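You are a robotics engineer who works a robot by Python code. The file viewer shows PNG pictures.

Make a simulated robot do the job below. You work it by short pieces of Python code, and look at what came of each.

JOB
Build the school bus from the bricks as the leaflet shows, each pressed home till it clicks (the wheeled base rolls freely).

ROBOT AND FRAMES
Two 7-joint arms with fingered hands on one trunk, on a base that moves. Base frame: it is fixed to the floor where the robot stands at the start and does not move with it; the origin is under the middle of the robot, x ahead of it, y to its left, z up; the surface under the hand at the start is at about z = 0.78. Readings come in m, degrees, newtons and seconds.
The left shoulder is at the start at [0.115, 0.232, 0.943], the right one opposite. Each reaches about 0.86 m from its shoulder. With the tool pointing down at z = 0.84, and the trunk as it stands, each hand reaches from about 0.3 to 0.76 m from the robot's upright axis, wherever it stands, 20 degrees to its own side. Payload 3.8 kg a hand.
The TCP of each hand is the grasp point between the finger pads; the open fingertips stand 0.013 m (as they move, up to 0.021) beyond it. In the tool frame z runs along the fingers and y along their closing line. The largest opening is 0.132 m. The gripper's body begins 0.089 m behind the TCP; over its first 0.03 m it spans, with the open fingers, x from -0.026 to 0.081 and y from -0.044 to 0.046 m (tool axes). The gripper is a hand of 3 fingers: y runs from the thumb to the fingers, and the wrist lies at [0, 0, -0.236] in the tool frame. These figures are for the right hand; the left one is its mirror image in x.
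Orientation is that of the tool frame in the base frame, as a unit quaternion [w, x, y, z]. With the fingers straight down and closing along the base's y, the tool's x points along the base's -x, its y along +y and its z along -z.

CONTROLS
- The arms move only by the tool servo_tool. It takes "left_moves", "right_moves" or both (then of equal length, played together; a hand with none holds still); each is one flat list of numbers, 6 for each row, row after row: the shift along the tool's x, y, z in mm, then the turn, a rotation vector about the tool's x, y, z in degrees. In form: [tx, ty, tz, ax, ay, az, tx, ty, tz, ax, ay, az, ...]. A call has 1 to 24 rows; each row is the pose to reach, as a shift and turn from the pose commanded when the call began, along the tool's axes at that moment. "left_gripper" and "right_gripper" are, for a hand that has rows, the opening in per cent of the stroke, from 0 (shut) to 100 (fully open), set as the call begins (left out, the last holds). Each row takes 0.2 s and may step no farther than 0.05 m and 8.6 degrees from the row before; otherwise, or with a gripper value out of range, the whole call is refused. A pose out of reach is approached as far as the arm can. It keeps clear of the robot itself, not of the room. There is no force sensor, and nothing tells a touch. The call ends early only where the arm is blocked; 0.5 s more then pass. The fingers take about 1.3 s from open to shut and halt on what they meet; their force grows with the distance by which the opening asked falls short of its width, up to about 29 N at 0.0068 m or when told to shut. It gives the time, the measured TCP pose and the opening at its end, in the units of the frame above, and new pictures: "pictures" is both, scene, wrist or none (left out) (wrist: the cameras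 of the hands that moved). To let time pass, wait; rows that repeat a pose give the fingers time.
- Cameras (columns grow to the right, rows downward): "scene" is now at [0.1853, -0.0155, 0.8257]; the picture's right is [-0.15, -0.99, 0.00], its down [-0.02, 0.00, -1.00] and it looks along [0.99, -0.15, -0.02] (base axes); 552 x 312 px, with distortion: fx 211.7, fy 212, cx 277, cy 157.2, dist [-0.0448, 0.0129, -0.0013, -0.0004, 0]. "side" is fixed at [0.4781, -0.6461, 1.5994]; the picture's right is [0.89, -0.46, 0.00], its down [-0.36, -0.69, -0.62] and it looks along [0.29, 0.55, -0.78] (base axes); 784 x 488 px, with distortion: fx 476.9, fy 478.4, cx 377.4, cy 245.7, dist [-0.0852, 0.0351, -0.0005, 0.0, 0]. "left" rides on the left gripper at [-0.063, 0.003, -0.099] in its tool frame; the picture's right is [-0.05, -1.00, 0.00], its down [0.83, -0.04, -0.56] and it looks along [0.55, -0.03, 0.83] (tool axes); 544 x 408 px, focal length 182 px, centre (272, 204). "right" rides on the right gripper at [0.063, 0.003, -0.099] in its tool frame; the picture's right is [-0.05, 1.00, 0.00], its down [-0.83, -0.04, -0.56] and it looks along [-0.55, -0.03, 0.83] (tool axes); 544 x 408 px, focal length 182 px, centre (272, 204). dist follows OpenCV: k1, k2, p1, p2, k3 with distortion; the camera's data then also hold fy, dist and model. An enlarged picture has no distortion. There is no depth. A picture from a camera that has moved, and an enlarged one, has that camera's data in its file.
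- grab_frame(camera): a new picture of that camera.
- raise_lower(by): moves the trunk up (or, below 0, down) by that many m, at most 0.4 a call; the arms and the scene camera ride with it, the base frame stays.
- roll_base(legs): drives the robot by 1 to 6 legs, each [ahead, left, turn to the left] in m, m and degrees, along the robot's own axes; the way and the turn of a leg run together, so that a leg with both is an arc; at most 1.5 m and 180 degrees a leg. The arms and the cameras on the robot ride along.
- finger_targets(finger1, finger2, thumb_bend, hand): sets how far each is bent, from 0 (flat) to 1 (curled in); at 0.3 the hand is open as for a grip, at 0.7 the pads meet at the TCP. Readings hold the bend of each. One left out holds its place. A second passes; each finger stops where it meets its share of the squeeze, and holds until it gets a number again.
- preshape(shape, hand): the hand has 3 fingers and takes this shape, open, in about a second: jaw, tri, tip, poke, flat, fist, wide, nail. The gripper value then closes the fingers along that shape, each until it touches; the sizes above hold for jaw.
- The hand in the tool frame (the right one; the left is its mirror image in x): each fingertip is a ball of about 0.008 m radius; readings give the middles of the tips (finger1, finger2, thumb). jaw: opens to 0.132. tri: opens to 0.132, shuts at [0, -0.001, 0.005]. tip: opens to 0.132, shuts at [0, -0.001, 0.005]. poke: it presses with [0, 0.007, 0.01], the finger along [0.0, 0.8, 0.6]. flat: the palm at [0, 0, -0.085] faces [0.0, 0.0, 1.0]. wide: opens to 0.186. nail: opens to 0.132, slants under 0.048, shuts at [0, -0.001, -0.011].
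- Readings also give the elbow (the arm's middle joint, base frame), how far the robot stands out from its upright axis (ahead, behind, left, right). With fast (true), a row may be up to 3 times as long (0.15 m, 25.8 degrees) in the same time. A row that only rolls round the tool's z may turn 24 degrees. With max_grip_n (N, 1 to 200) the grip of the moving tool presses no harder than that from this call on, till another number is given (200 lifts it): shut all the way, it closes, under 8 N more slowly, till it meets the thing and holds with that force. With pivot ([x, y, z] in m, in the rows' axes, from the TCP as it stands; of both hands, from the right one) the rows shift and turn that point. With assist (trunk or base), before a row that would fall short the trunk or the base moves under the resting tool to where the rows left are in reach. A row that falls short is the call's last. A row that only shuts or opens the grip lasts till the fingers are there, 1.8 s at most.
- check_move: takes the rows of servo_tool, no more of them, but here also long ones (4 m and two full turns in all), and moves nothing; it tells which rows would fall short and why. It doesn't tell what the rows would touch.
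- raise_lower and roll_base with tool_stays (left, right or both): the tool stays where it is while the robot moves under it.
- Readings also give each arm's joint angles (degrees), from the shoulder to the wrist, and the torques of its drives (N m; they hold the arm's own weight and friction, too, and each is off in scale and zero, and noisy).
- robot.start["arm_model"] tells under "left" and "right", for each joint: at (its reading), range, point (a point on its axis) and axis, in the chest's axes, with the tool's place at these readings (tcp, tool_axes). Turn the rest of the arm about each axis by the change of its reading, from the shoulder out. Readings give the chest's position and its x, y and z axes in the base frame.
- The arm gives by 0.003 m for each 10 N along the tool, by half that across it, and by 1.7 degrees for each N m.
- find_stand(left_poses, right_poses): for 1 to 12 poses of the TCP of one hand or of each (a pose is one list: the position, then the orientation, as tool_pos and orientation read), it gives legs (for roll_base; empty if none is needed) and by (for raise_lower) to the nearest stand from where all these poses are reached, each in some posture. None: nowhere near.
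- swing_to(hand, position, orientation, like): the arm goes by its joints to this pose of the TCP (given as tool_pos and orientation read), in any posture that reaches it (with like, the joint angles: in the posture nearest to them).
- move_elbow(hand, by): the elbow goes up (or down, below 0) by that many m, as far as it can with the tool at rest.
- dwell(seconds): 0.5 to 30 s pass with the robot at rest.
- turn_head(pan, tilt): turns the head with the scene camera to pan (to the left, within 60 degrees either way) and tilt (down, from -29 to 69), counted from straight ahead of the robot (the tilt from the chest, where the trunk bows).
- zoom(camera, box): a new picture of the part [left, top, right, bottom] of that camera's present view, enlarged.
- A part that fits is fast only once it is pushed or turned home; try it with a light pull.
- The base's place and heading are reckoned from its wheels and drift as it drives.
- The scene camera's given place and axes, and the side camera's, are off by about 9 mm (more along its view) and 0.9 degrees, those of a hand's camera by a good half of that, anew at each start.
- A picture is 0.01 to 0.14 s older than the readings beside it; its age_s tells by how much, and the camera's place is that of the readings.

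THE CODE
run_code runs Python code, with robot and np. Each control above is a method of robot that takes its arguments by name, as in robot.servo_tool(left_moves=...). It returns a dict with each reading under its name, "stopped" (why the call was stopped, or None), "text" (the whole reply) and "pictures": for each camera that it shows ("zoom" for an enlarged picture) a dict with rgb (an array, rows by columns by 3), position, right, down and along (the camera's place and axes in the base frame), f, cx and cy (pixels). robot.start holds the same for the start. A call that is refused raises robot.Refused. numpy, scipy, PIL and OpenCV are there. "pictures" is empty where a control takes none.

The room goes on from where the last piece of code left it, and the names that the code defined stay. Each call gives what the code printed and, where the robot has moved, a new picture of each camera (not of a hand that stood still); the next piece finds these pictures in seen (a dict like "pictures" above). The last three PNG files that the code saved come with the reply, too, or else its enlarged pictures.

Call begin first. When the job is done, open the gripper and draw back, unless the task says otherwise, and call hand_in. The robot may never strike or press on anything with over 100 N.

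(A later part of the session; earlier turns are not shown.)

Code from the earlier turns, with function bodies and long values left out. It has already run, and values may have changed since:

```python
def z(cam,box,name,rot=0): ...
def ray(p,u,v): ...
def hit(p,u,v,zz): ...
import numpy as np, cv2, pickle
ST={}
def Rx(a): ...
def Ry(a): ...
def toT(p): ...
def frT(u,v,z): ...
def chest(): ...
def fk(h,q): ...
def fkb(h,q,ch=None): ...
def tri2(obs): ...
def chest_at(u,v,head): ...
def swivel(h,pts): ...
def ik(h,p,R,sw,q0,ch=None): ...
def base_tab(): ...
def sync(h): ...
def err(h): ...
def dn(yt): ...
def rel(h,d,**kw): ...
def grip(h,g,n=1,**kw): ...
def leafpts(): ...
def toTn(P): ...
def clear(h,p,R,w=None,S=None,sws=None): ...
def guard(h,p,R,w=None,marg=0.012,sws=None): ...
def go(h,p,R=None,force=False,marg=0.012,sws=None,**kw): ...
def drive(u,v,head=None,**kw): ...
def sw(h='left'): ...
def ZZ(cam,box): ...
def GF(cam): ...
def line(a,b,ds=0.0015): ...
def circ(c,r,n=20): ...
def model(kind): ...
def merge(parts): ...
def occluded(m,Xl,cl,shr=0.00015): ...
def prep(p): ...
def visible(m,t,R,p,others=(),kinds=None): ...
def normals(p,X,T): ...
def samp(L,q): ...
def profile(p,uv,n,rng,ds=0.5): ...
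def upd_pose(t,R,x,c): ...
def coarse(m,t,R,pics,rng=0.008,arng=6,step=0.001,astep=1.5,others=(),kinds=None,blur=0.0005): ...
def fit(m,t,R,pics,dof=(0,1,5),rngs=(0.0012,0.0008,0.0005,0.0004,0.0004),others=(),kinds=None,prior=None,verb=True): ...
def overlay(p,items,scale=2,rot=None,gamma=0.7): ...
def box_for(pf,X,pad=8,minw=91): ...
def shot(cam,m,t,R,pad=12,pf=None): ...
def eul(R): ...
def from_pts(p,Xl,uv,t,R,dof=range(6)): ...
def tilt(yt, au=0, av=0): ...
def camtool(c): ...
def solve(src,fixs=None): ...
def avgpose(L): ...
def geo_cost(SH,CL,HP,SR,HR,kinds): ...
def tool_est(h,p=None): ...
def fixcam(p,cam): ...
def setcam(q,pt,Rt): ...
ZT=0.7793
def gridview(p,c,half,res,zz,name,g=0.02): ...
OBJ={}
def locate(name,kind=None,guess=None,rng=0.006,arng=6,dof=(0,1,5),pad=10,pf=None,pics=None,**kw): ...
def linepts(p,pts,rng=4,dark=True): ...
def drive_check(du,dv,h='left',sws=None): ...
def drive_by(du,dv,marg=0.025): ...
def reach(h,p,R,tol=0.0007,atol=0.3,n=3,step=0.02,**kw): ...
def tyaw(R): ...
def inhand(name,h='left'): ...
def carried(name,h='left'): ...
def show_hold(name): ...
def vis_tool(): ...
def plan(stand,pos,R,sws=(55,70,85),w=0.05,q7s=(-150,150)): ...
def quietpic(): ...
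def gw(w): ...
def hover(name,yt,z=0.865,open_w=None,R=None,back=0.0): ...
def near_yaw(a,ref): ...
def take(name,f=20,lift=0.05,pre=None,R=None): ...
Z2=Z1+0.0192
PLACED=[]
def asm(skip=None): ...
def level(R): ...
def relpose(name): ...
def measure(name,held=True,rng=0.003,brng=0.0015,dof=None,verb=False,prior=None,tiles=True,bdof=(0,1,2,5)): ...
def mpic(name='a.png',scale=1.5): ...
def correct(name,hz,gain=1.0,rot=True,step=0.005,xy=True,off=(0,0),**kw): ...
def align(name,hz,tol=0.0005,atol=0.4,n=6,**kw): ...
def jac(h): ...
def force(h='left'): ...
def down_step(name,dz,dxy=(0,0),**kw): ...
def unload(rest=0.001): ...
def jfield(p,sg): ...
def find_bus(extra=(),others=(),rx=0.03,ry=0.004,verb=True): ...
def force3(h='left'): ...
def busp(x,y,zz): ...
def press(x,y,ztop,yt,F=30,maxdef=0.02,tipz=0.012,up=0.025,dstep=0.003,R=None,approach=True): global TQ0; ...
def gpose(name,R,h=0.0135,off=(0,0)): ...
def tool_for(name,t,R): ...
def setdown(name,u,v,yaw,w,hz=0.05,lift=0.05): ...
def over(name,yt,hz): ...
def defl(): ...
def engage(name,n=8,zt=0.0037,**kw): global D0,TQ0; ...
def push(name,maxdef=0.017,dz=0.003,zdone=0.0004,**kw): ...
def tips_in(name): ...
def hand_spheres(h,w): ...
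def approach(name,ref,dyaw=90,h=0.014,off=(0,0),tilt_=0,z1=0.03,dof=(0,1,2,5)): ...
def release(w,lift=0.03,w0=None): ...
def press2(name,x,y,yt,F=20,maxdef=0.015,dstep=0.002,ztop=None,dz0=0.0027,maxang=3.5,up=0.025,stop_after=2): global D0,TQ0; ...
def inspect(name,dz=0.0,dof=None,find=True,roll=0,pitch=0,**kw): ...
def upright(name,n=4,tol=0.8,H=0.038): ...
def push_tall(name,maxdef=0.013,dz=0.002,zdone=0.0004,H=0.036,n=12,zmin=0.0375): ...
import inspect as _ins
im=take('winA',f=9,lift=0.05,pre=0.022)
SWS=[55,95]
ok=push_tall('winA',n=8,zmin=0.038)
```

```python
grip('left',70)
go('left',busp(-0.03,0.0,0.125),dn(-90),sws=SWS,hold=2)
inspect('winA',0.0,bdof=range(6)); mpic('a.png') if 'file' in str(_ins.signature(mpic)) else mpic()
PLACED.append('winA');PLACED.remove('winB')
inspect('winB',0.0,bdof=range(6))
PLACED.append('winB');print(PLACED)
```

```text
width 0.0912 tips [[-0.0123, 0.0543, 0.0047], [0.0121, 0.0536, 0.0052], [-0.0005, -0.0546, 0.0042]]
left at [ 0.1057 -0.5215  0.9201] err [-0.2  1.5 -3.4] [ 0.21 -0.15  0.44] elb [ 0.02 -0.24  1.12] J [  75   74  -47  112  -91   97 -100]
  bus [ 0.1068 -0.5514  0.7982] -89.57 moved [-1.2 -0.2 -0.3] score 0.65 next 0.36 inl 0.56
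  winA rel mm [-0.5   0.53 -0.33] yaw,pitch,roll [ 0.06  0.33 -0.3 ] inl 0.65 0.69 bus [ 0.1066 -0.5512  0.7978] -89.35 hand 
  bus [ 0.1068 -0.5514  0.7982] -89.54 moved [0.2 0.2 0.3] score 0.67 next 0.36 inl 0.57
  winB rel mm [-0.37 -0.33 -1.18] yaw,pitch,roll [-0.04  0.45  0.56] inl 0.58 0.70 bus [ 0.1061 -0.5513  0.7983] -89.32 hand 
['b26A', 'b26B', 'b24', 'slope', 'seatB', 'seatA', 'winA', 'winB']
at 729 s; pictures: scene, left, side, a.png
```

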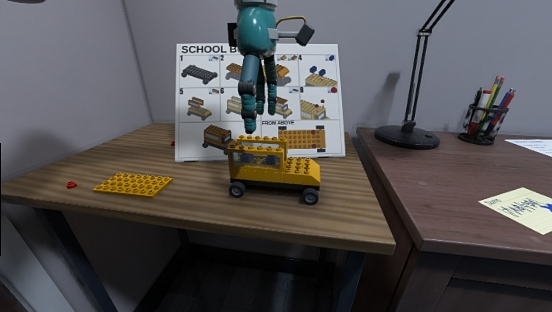

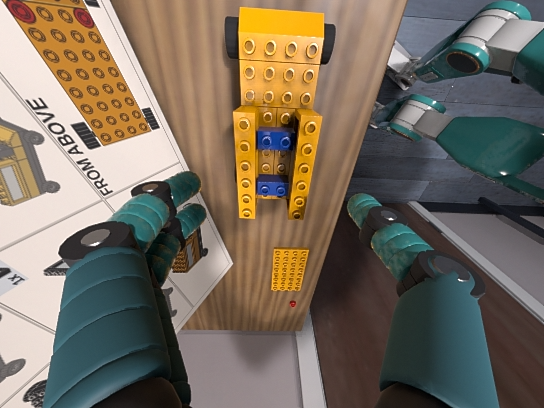

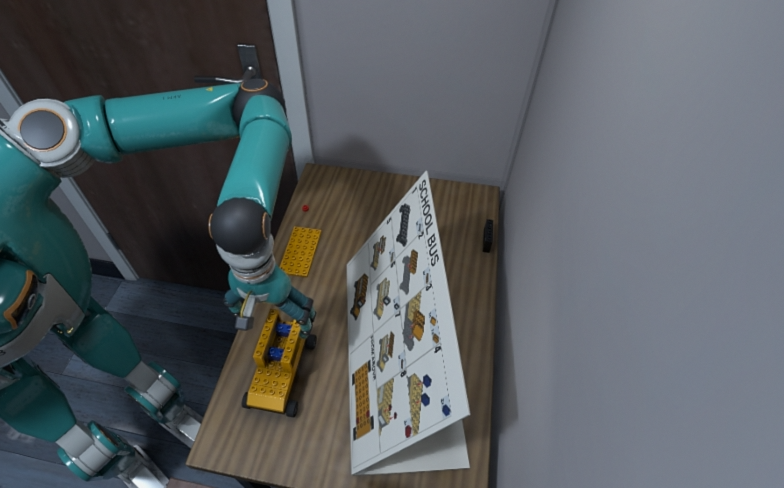

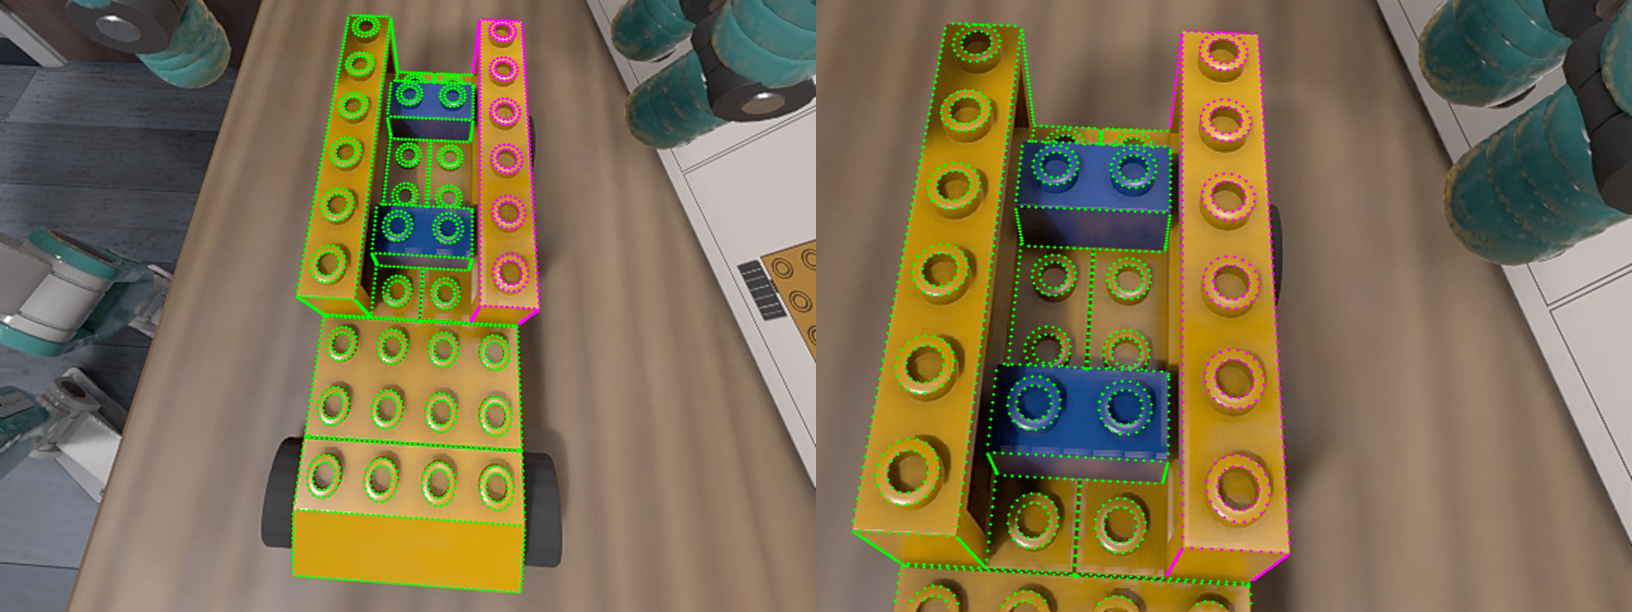

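```python
go('left',frT(0.10,-0.45,0.95),dn(-20),sws=SWS)
go('left',frT(0.10,-0.41,0.95),dn(90),sws=SWS,grip=90)
go('left',busp(-0.16,0.0,0.03),dn(90),sws=SWS,hold=2)
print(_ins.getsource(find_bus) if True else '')
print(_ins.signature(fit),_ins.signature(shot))
```

```text
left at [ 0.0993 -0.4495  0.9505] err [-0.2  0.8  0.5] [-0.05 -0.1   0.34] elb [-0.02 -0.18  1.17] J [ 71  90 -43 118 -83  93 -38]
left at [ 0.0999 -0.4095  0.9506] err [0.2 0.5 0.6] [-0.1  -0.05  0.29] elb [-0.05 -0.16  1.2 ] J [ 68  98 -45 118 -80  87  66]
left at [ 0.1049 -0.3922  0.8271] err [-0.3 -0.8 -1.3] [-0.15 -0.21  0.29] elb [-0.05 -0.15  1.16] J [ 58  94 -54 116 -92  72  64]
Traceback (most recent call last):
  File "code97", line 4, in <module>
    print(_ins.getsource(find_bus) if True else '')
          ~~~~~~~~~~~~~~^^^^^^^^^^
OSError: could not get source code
at 738 s; pictures: scene, left, side
```

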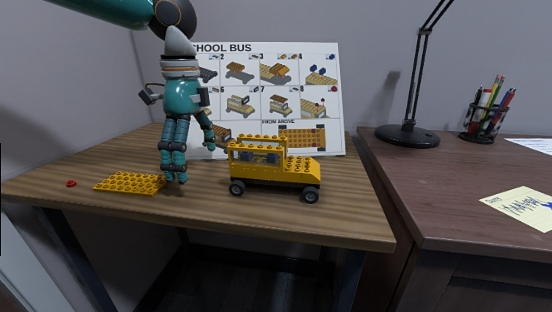

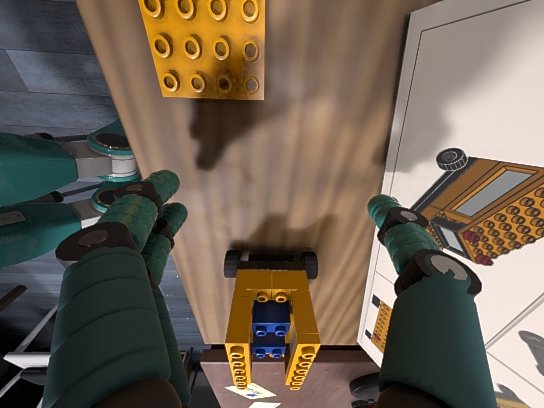

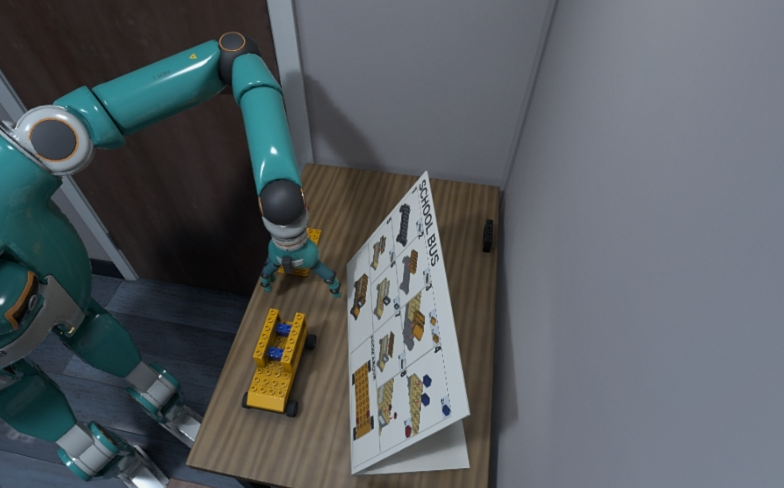

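```python
z('left',[215,270,335,360],'b.png')
P0=list(PLACED)
find_bus()
for nm in ('winA','winB'):
    PLACED[:]=[p for p in P0 if not p.startswith('win')]
    inspect(nm,0.0,find=False,bdof=range(6))
    mpic()
PLACED[:]=P0
```

```text
bus [ 0.108  -0.5517  0.7993] -89.34 moved [0.4 1.9 0.9] score 0.61 next 0.35 inl 0.41
  winA rel mm [ 1.07 -0.02 -0.23] yaw,pitch,roll [ 0.07 -0.03 -1.19] inl 0.35 0.68 bus [ 0.108  -0.5514  0.7995] -89.34 hand 
  winB rel mm [ 2.72 -0.05 -0.73] yaw,pitch,roll [ 0.35 -0.1   0.2 ] inl 0.35 0.67 bus [ 0.1075 -0.5516  0.7995] -89.5 hand
at 738 s; pictures: b.png, a.png
```

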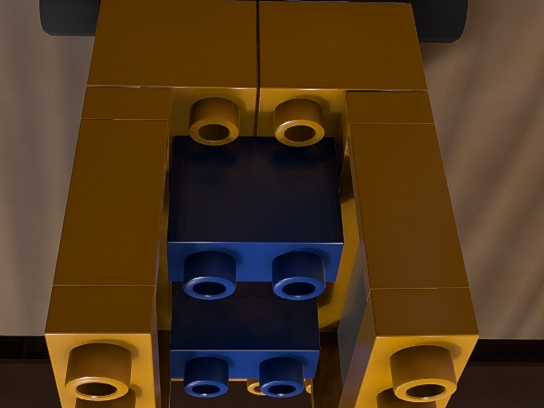

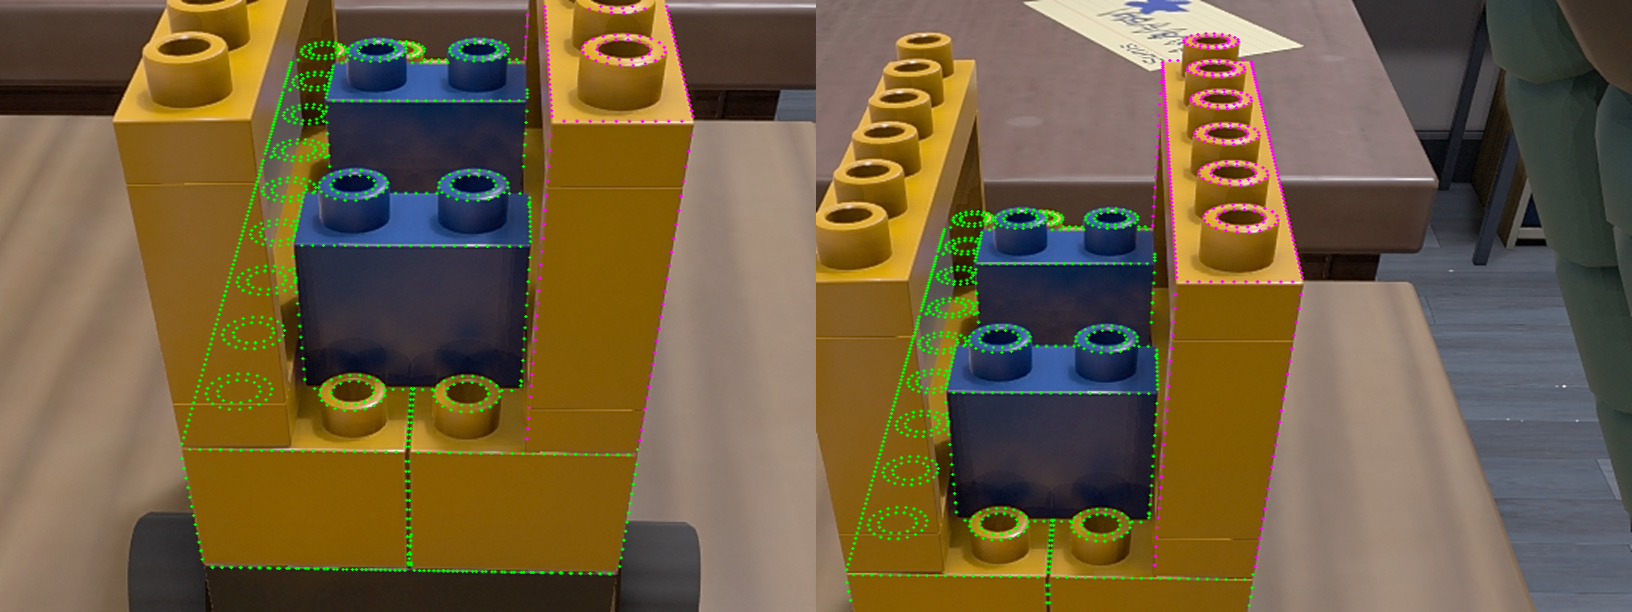

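```python
go('left',frT(0.10,-0.41,0.95),dn(90),sws=SWS,grip=gw(0.03))
go('left',frT(0.10,-0.45,0.95),dn(-20),sws=SWS)
go('left',busp(-0.032,0.0245,Z2+0.042+0.03),dn(-89.4),sws=SWS,hold=2)
PLACED.remove('winA')
inspect('winA',0.0,roll=-1,bdof=range(6))
Rb=OBJ['base'][2]
Rg=dn(tyaw(Rb))
reach('left',busp(-0.032,0.0247,Z2+0.0415),Rg,tol=0.0008,step=0.006)
inspect('winA',0.0,roll=-1,bdof=range(6))
tips_in('winA');mpic()
```

```text
left at [ 0.0975 -0.4095  0.95  ] err [-1.7  1.9  0. ] [ 0.   -0.26  0.29] elb [-0.05 -0.15  1.2 ] J [ 69  99 -45 119 -80  87  66]
left at [ 0.1007 -0.4497  0.9493] err [ 0.7 -0.2 -0.7] [0.16 0.05 0.24] elb [-0.02 -0.18  1.17] J [ 70  89 -42 117 -83  93 -38]
left at [ 0.1326 -0.5185  0.903 ] err [ 0.5  0.3 -0.2] [ 0.05 -0.1  -0.05] elb [ 0.02 -0.24  1.12] J [  75   73  -49  107  -93   95 -106]
  bus [ 0.1072 -0.5523  0.7986] -89.54 moved [ 0.7 -0.3 -0.8] score 0.68 next 0.50 inl 0.58
  winA rel mm [-0.38  0.17 -0.13] yaw,pitch,roll [ 0.05  0.25 -0.68] inl 0.60 0.75 bus [ 0.107  -0.5522  0.7985] -89.35 hand 
left at [ 0.1312 -0.5202  0.8717] off [-0.3  0.1 -0.3] 0.61 n 3 elb [ 0.02 -0.24  1.1 ] J [  72   72  -50  106  -96   92 -105]
  bus [ 0.108  -0.5521  0.7986] -89.66 moved [-0.1  1.1  0.1] score 0.70 next 0.50 inl 0.55
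  winA rel mm [-0.3   0.12  0.05] yaw,pitch,roll [ 0.02  0.24 -0.8 ] inl 0.63 0.76 bus [ 0.1076 -0.5519  0.7984] -89.27 hand 
tips [array([12.9, 22.1, 36.7]), array([-11.2,  22.5,  37.1]), array([  0.5, -24.5,  36.4])] cmd-est [ 0.  -0.3  1.6]
at 750 s; pictures: scene, left, side, a.png
```

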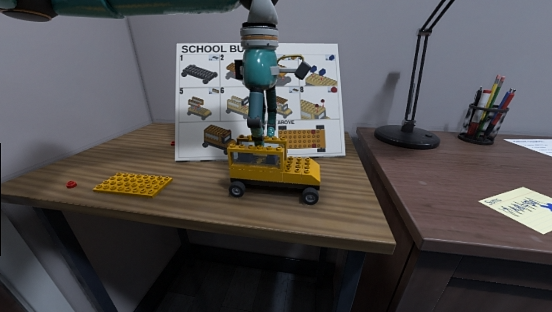

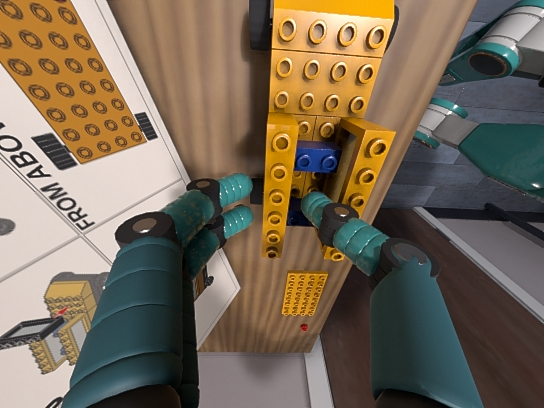

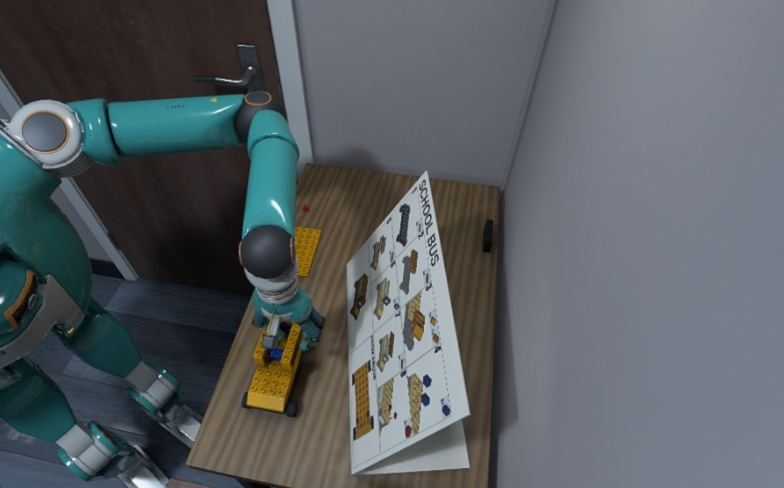

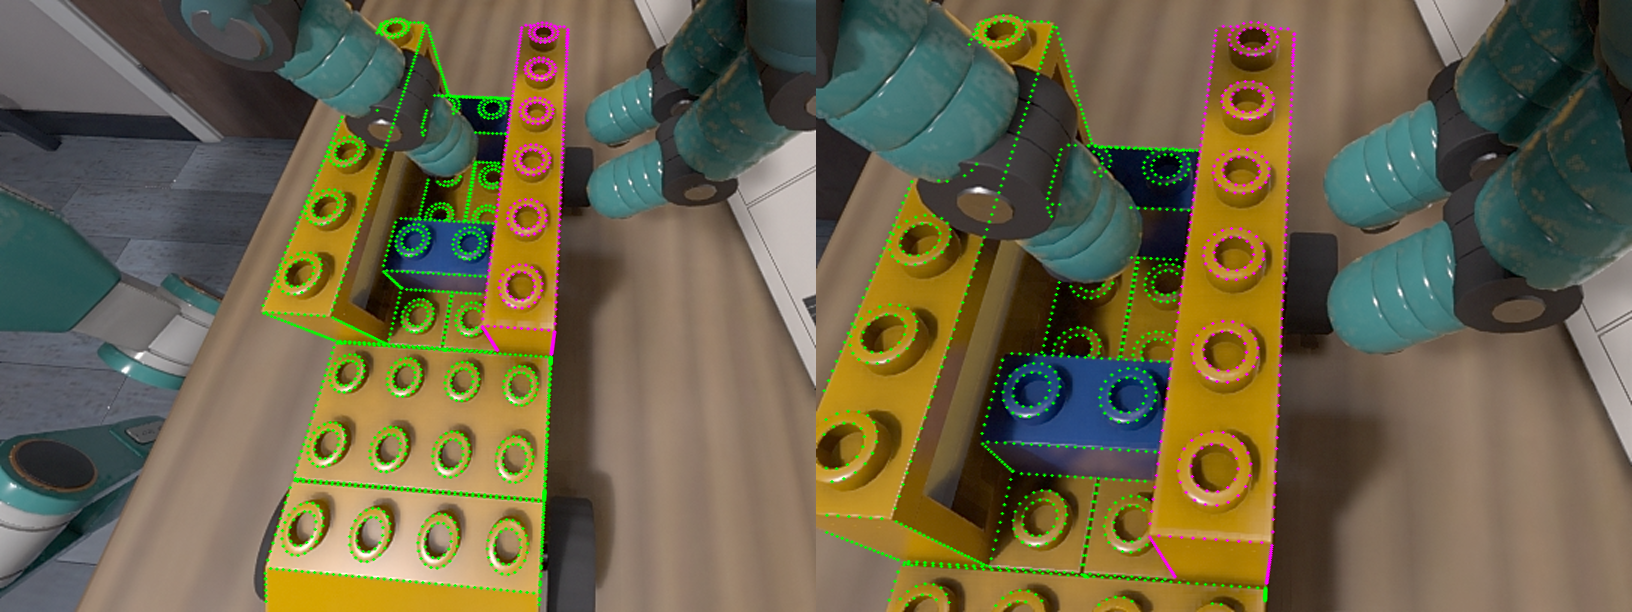

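```python
grip('left',gw(0.022));grip('left',0,n=2,max_grip_n=8)
inhand('winA');measure('winA',bdof=range(6))
grip('left',0,n=2,max_grip_n=16);measure('winA',bdof=range(6))
TQ0=np.array(ST['left_joint torques']);D0=defl()
for i in range(3):
    d,Rl=down_step('winA',0.002,(0,0),bdof=range(6))
for i in range(3):
    d,Rl=relpose('winA')
    if Rl[1,2]<0.004: break
    d,Rl=down_step('winA',0.0005,(0,-0.001),bdof=range(6))
mpic()
```

```text
width 0.0215 tips [[-0.011, 0.0177, 0.0039], [0.013, 0.0175, 0.0054], [-0.0004, -0.0182, 0.004]]
width 0.0112 tips [[-0.0119, 0.0134, 0.0048], [0.0121, 0.0137, 0.005], [0.0002, -0.0142, 0.0041]]
  winA rel mm [-0.43  0.05 -0.1 ] yaw,pitch,roll [ 0.09  0.27 -0.82] inl 0.62 0.76 bus [ 0.1076 -0.5519  0.7984] -89.32 hand [ 0.8  0.3 41.2]
width 0.0106 tips [[-0.0119, 0.0134, 0.0048], [0.0121, 0.0137, 0.005], [0.0002, -0.0142, 0.0041]]
  winA rel mm [-0.42  0.05 -0.12] yaw,pitch,roll [ 0.09  0.27 -0.8 ] inl 0.60 0.72 bus [ 0.1072 -0.5519  0.7983] -89.22 hand [ 0.8  0.1 41. ]
cmd-est [ 0.4 -0.2 -0.3] F 2.3 w 0.0106   winA rel mm [-0.38  0.1  -0.07] yaw,pitch,roll [ 0.05  0.24 -0.8 ] inl 0.62 0.74 bus [ 0.107  -0.5523  0.799 ] -89.23 hand [ 0.8  0.1 40.7]
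cmd-est [ 0.2 -0.6 -2.2] F 5.1 w 0.0107   winA rel mm [-0.38  0.06 -0.04] yaw,pitch,roll [ 0.07  0.27 -0.91] inl 0.62 0.73 bus [ 0.107  -0.5519  0.7992] -89.21 hand [ 0.8  0.  40.4]
cmd-est [-0.1  0.  -3.1] F 6.9 w 0.0108   winA rel mm [-0.33  0.08 -0.03] yaw,pitch,roll [ 0.03  0.22 -1.03] inl 0.62 0.77 bus [ 0.1074 -0.5522  0.7985] -89.22 hand [ 0.8 -0.2 39.9]
cmd-est [-0.6  0.7 -3.4] F 9.6 w 0.0111   winA rel mm [-0.38  0.06 -0.06] yaw,pitch,roll [ 0.04  0.25 -1.03] inl 0.62 0.72 bus [ 0.1074 -0.5524  0.7986] -89.27 hand [ 0.9 -0.2 39.6]
cmd-est [-1.2  1.5 -4.1] F 11.0 w 0.0112   winA rel mm [-0.46  0.07 -0.11] yaw,pitch,roll [ 0.08  0.3  -0.95] inl 0.63 0.77 bus [ 0.1077 -0.5528  0.7989] -89.21 hand [ 1.  -0.  39.7]
cmd-est [-2.   1.9 -4.3] F 12.8 w 0.0113   winA rel mm [-0.48  0.14 -0.14] yaw,pitch,roll [ 0.01  0.37 -0.78] inl 0.62 0.74 bus [ 0.1076 -0.5526  0.7988] -89.2 hand [ 1.   0.1 39.5]
at 758 s; pictures: scene, left, side, a.png
```

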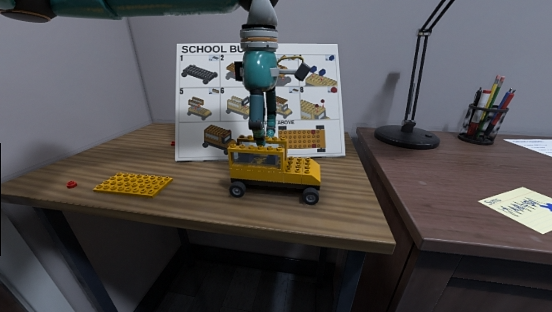

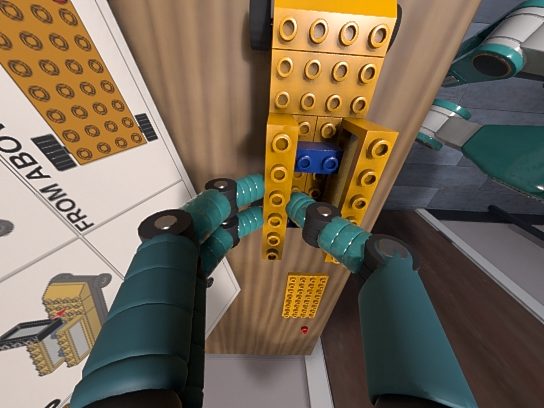

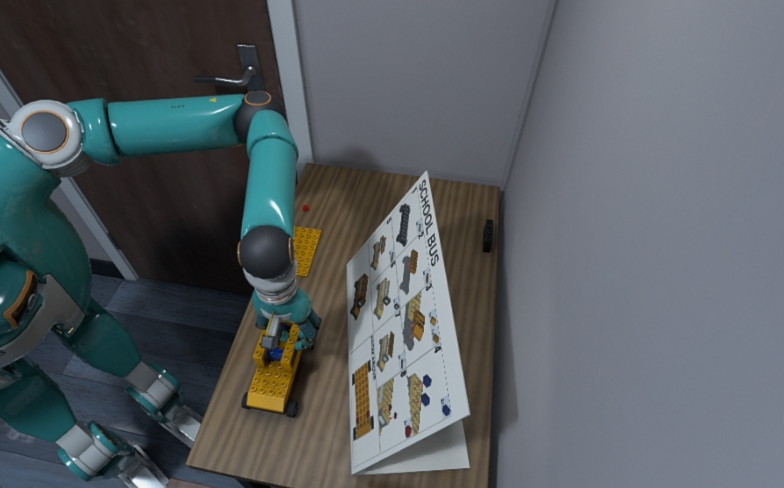

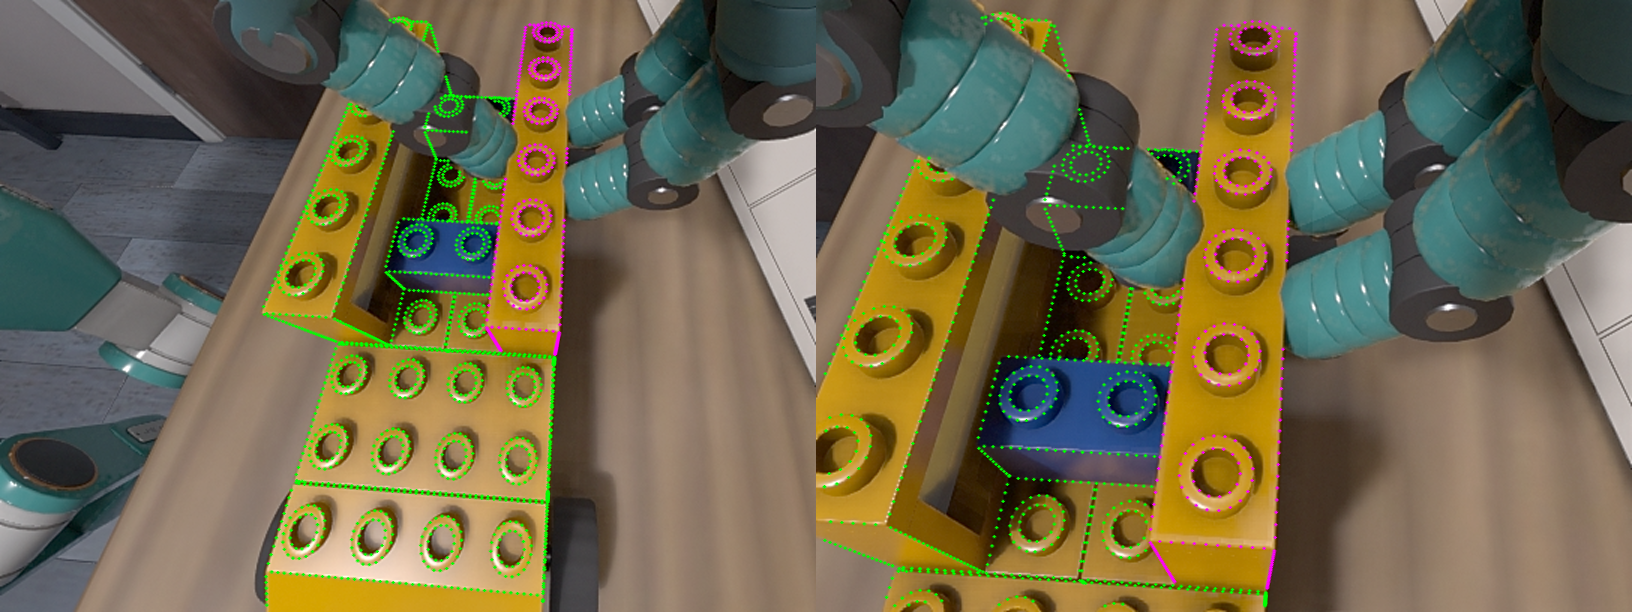

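```python
for i in range(3):
    d,Rl=relpose('winA')
    if Rl[1,2]<0.003: break
    d,Rl=down_step('winA',0.0,(0,-0.001),bdof=range(6)); print('   bus eul',eul(OBJ['base'][2]))
```

```text
cmd-est [-2.8  2.  -4.6] F 11.6 w 0.0126   winA rel mm [-0.37  0.07 -0.13] yaw,pitch,roll [0.06 0.31 0.27] inl 0.62 0.70 bus [ 0.1078 -0.5522  0.7993] -89.13 hand [ 0.9  0.5 39.2]
   bus eul [-89.13   0.17  -0.08]
at 759 s; pictures: scene, side, 1826_zoom.png, 1827_zoom.png
```

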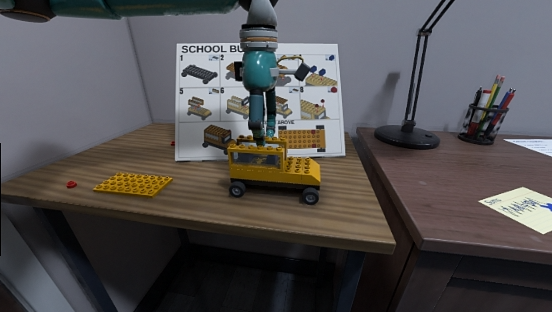

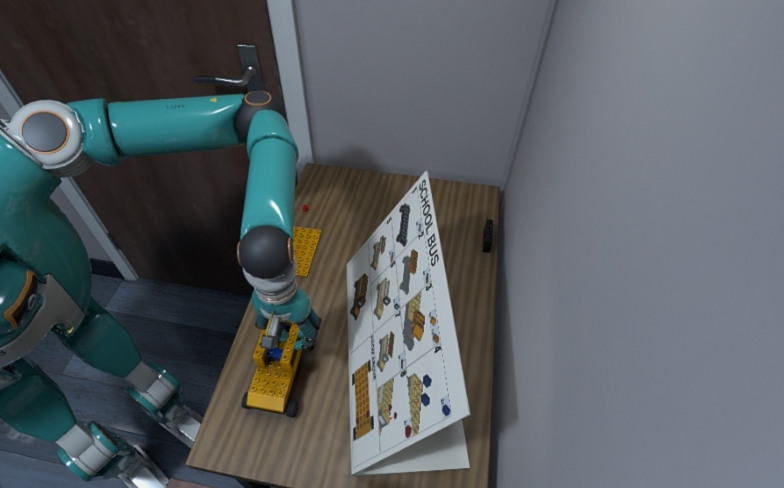

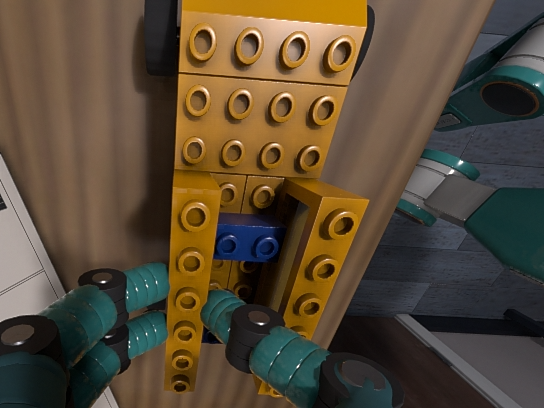

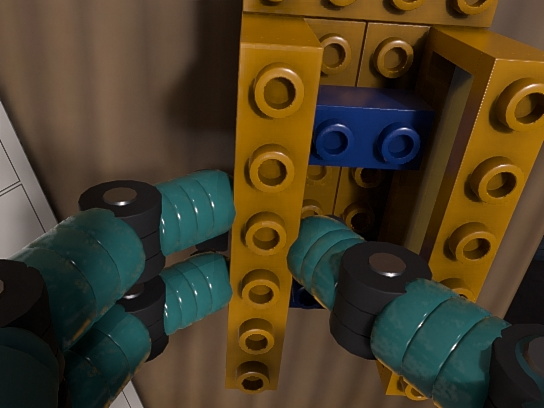

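```python
release(0.026,lift=0.03)
inspect('winA',0.0,bdof=range(6))
go('left',frT(0.10,-0.45,0.95),dn(-20),sws=SWS)
go('left',frT(0.10,-0.41,0.95),dn(90),sws=SWS,grip=80)
go('left',busp(-0.16,0.0,0.03),dn(90),sws=SWS,hold=2)
PLACED.append('winA');P0=list(PLACED)
find_bus()
for nm in ('winB','winA'):
    PLACED[:]=[p for p in P0 if not p.startswith('win')]
    inspect(nm,0.0,find=False,bdof=range(6))
mpic()
PLACED[:]=P0
z('left',[225,250,325,325],'b.png')
```

```text
width 0.0181 tips [[-0.0117, 0.0171, 0.0047], [0.012, 0.0173, 0.0052], [-0.0001, -0.0179, 0.0041]]
width 0.0254 tips [[-0.0126, 0.0208, 0.0044], [0.0121, 0.0205, 0.0053], [0.0003, -0.0223, 0.0046]]
left at [ 0.1292 -0.5195  0.8988] err [-0.7  1.6 -0.6] [ 0.22 -0.12  0.16] elb [ 0.02 -0.24  1.11] J [  74   73  -49  108  -93   94 -104]
  bus [ 0.1077 -0.5529  0.7985] -89.24 moved [ 0.7 -0.  -0.8] score 0.66 next 0.44 inl 0.60
  winA rel mm [-0.34  0.14 -0.18] yaw,pitch,roll [0.02 0.26 0.37] inl 0.61 0.77 bus [ 0.1077 -0.5527  0.7986] -89.22 hand 
left at [ 0.1013 -0.449   0.949 ] err [ 1.6  0.  -1. ] [-0.1   0.05  0.08] elb [-0.02 -0.18  1.17] J [ 72  90 -44 117 -83  93 -38]
left at [ 0.1002 -0.4102  0.9499] err [ 0.  -0.3 -0.1] [-0.15 -0.2   0.39] elb [-0.05 -0.15  1.19] J [ 67  99 -43 118 -80  87  65]
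left at [ 0.1055 -0.3906  0.8291] err [1.3 1.8 0. ] [-0.1  -0.05  0.14] elb [-0.05 -0.15  1.15] J [ 56  94 -52 116 -92  72  64]
  bus [ 0.1078 -0.5531  0.7986] -89.18 moved [0.4 0.1 0.1] score 0.77 next 0.40 inl 0.59
  winB rel mm [ 2.98 -0.24 -0.75] yaw,pitch,roll [ 0.22 -0.06 -0.15] inl 0.36 0.69 bus [ 0.1076 -0.5523  0.799 ] -89.3 hand 
  winA rel mm [ 1.51  0.12 -0.37] yaw,pitch,roll [-0.   -0.03  0.08] inl 0.32 0.69 bus [ 0.1078 -0.5525  0.7989] -89.23 hand
at 772 s; pictures: scene, left, side, a.png, b.png
```

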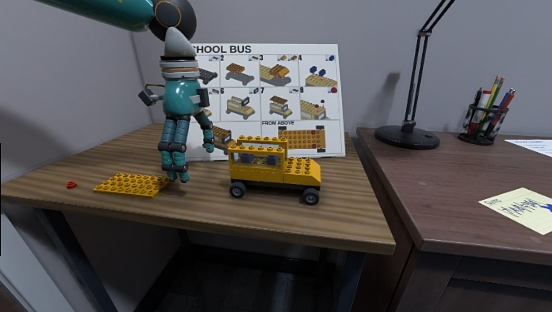

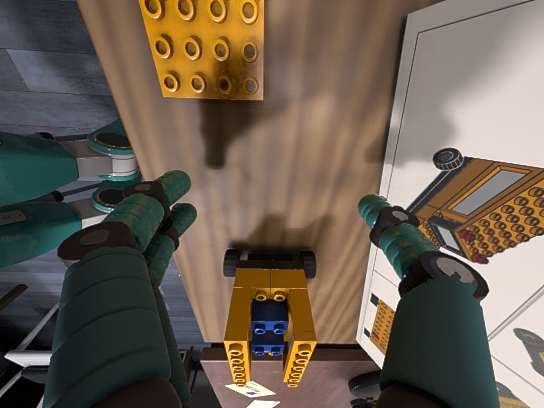

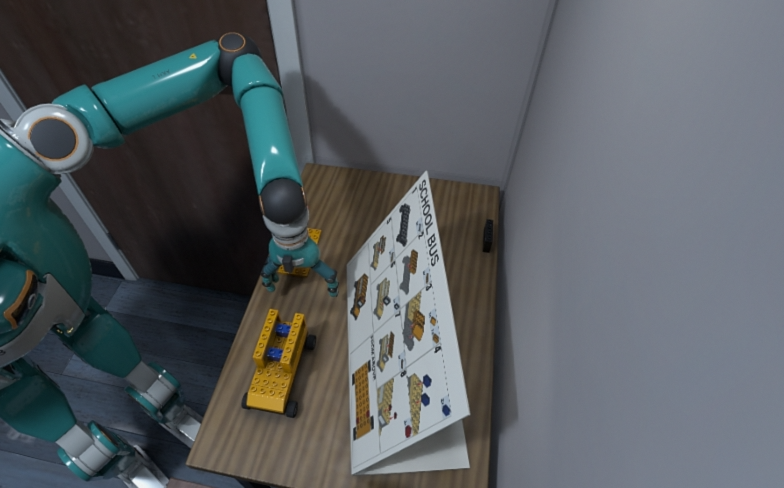

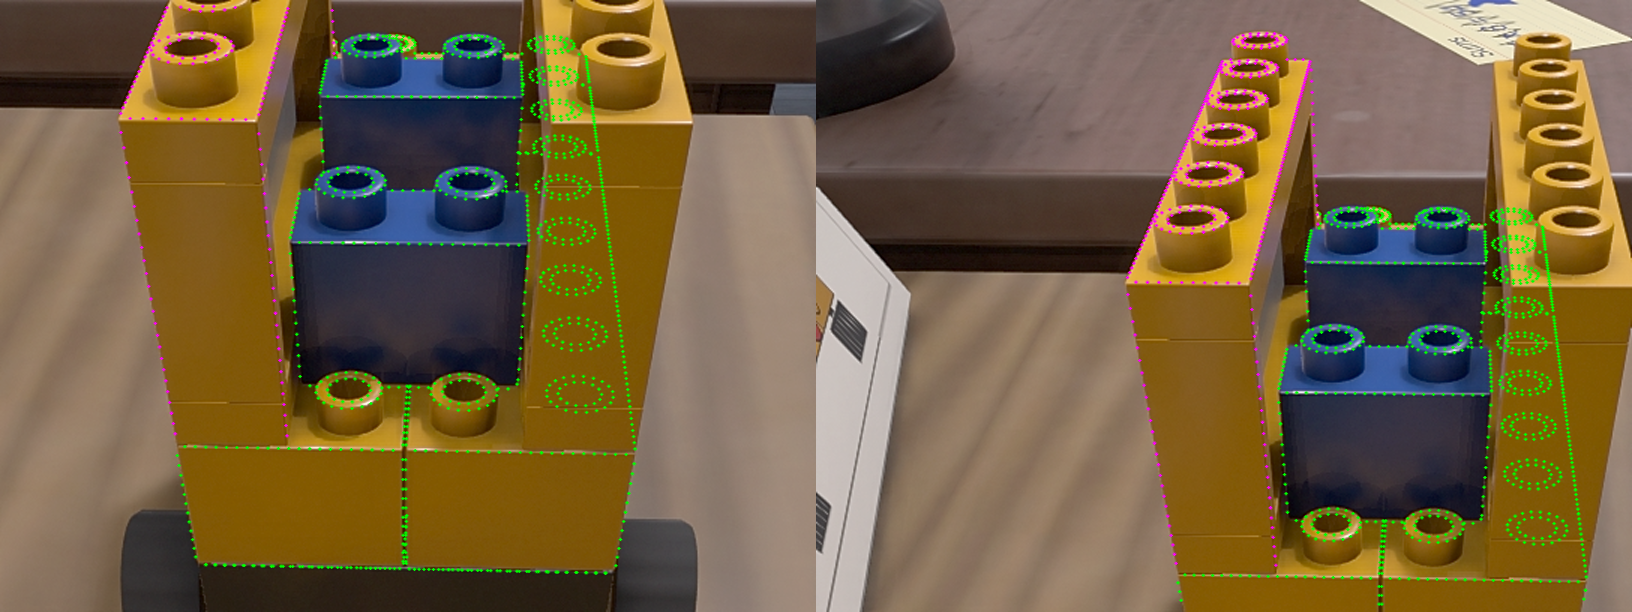

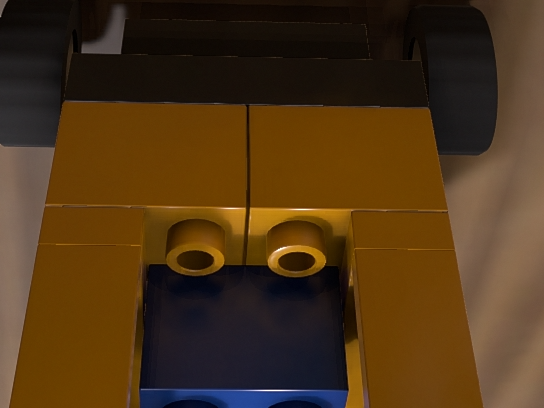

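```python
go('left',frT(0.10,-0.39,0.93),dn(90),sws=SWS,grip=gw(0.03))
go('left',frT(0.10,-0.28,0.93),dn(100),sws=[50,90])
SWS=[45,75]
go('left',frT(0.16,-0.16,0.92),dn(140),sws=SWS)
go('left',frT(0.30,-0.13,0.88),dn(180)@Ry(-15),sws=SWS,hold=2)
im=locate('scr','scr',(0.465,-0.167,1),rng=0.012,arng=9)
im.save('a.png')
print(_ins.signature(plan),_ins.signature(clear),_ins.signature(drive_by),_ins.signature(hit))
```

```text
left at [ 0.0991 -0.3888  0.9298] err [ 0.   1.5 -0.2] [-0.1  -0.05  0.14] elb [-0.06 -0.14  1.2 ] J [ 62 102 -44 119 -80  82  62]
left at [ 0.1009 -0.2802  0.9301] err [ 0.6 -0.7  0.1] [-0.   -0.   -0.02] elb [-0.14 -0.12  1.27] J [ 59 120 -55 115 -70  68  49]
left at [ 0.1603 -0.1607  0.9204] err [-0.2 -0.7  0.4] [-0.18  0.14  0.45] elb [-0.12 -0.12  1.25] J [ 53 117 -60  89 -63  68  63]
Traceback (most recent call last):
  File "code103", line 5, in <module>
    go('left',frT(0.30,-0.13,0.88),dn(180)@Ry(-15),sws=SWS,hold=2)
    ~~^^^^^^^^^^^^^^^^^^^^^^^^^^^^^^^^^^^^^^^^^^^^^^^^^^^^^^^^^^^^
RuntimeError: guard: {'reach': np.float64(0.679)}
at 777 s; pictures: scene, left, side
```

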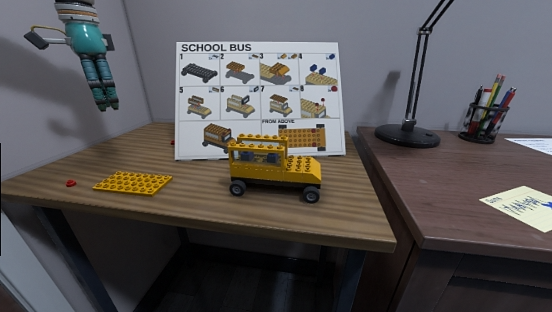

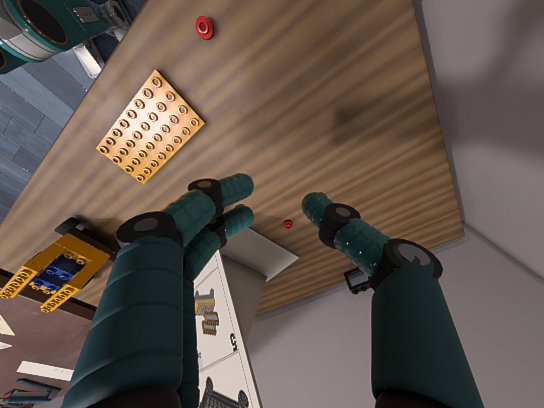

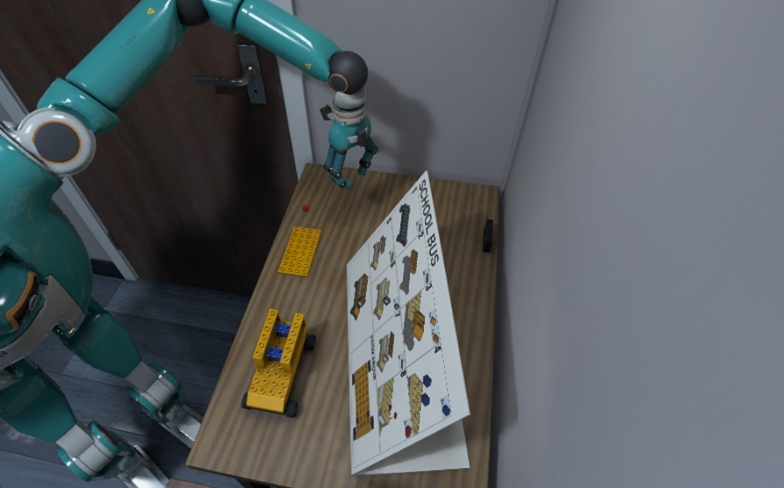

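```python
go('left',frT(0.32,-0.13,0.86),dn(175)@Ry(20),sws=SWS,hold=2,grip=gw(0.06))
im=locate('scr','scr',(0.465,-0.167,1),rng=0.012,arng=9)
im.save('a.png')
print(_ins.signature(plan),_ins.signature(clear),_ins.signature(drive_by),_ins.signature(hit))
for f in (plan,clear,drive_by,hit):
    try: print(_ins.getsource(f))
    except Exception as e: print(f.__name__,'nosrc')
```

```text
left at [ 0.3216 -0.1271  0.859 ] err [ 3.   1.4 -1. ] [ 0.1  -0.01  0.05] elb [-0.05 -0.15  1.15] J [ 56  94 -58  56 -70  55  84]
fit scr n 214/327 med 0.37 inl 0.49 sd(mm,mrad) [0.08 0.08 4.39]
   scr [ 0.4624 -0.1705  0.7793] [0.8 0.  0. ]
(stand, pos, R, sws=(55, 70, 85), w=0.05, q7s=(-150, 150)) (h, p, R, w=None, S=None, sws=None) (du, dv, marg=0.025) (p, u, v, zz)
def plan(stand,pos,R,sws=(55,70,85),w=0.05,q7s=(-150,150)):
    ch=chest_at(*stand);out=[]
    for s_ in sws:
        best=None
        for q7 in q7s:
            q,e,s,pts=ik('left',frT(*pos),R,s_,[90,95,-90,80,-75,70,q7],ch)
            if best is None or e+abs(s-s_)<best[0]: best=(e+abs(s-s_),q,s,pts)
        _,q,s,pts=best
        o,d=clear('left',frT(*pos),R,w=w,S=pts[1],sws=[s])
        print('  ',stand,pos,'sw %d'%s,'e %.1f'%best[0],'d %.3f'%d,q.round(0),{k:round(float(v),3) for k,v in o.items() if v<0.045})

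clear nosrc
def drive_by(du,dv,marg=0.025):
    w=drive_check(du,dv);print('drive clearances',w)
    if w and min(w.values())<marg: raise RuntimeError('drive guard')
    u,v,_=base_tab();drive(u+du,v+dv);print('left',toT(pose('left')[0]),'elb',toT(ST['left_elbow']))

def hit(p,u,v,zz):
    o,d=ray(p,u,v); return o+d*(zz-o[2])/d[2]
at 779 s; pictures: scene, left, side, a.png
```

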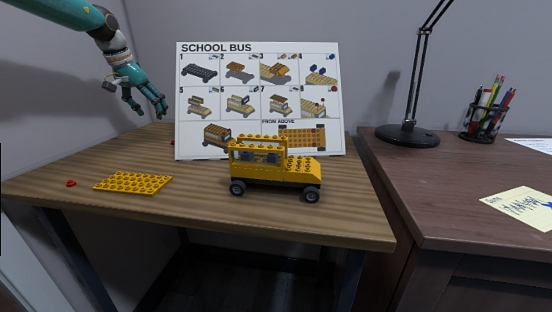

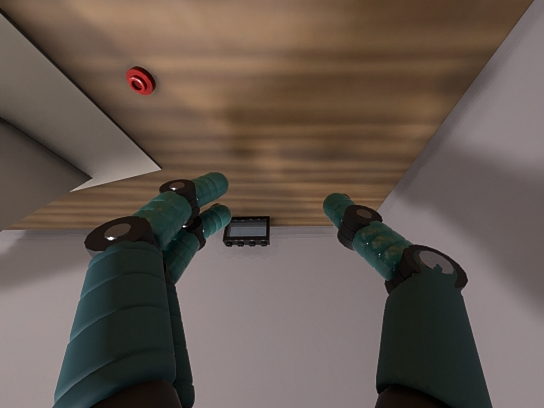

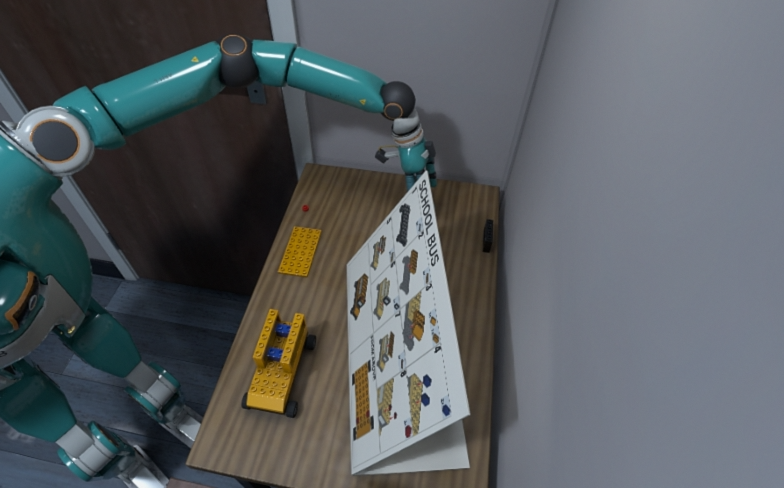

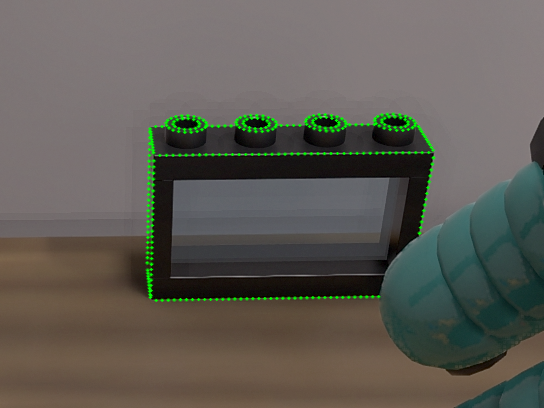

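```python
p=GF('left')
pe,Re=tool_est('left')
def toolpt(pic,u,v,x):
    o,d=ray(pic,u,v);o=Re.T@(o-pe);d=Re.T@d;return o+d*(x-o[0])/d[0]
# from earlier picture at opening 0.0256 (camera fixed in tool frame)
for nm,(u,v) in dict(th_dist=(340,213),th_mid=(403,251),th_mid_out=(436,262),th_prox_out=(478,400),f_dist=(203,186),f_mid=(143,229),f_mid_out=(121,238)).items():
    x=-0.009 if nm.startswith('th') else -0.021
    if 'out' in nm: x=0 if nm.startswith('th') else -0.015
    print(nm,toolpt(p,u,v,x).round(4))
for uv in [(200,227),(300,226),(20,231)]: print('table edge',toT(hit(p,*uv,ZT)))
z('side',[440,20,640,300],'a.png');z('scene',[80,0,240,140],'b.png')
print(clear('left',frT(0.4624,-0.1705,0.82),dn(90)@Rx(6),w=0.025,S=frT(-0.13,-0.30,1.145),sws=[60]))
print(toT(frT(0,0,0)+(dn(90)@Rx(6))[:,2]))
```

```text
th_dist [-0.009  -0.0318 -0.0145]
th_mid [-0.009  -0.0502 -0.0397]
th_mid_out [ 0.     -0.0714 -0.0373]
th_prox_out [ 0.     -0.0484 -0.0808]
f_dist [-0.021   0.0376 -0.0137]
f_mid [-0.021   0.0479 -0.045 ]
f_mid_out [-0.015   0.0583 -0.0436]
table edge [ 0.4858 -0.2534  0.7793]
table edge [ 0.4847 -0.0921  0.7793]
table edge [ 0.4956 -0.5711  0.7793]
({'hand-wall': np.float64(0.12249999999999998), 'hand-back': np.float64(0.008176451014720209), 'hand-leaf': np.float64(0.11066291775047654), 'hand-handle': np.float64(0.4807067682375154), 'arm-wall': np.float64(0.12162495600627574), 'arm-back': np.float64(0.05457993976503987), 'arm-leaf': np.float64(0.05659069484404684), 'arm-handle': np.float64(0.17221161331504403)}, np.float64(0.589272309680797))
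[ 0.1045 -0.     -0.9945]
at 779 s; pictures: a.png, b.png
```

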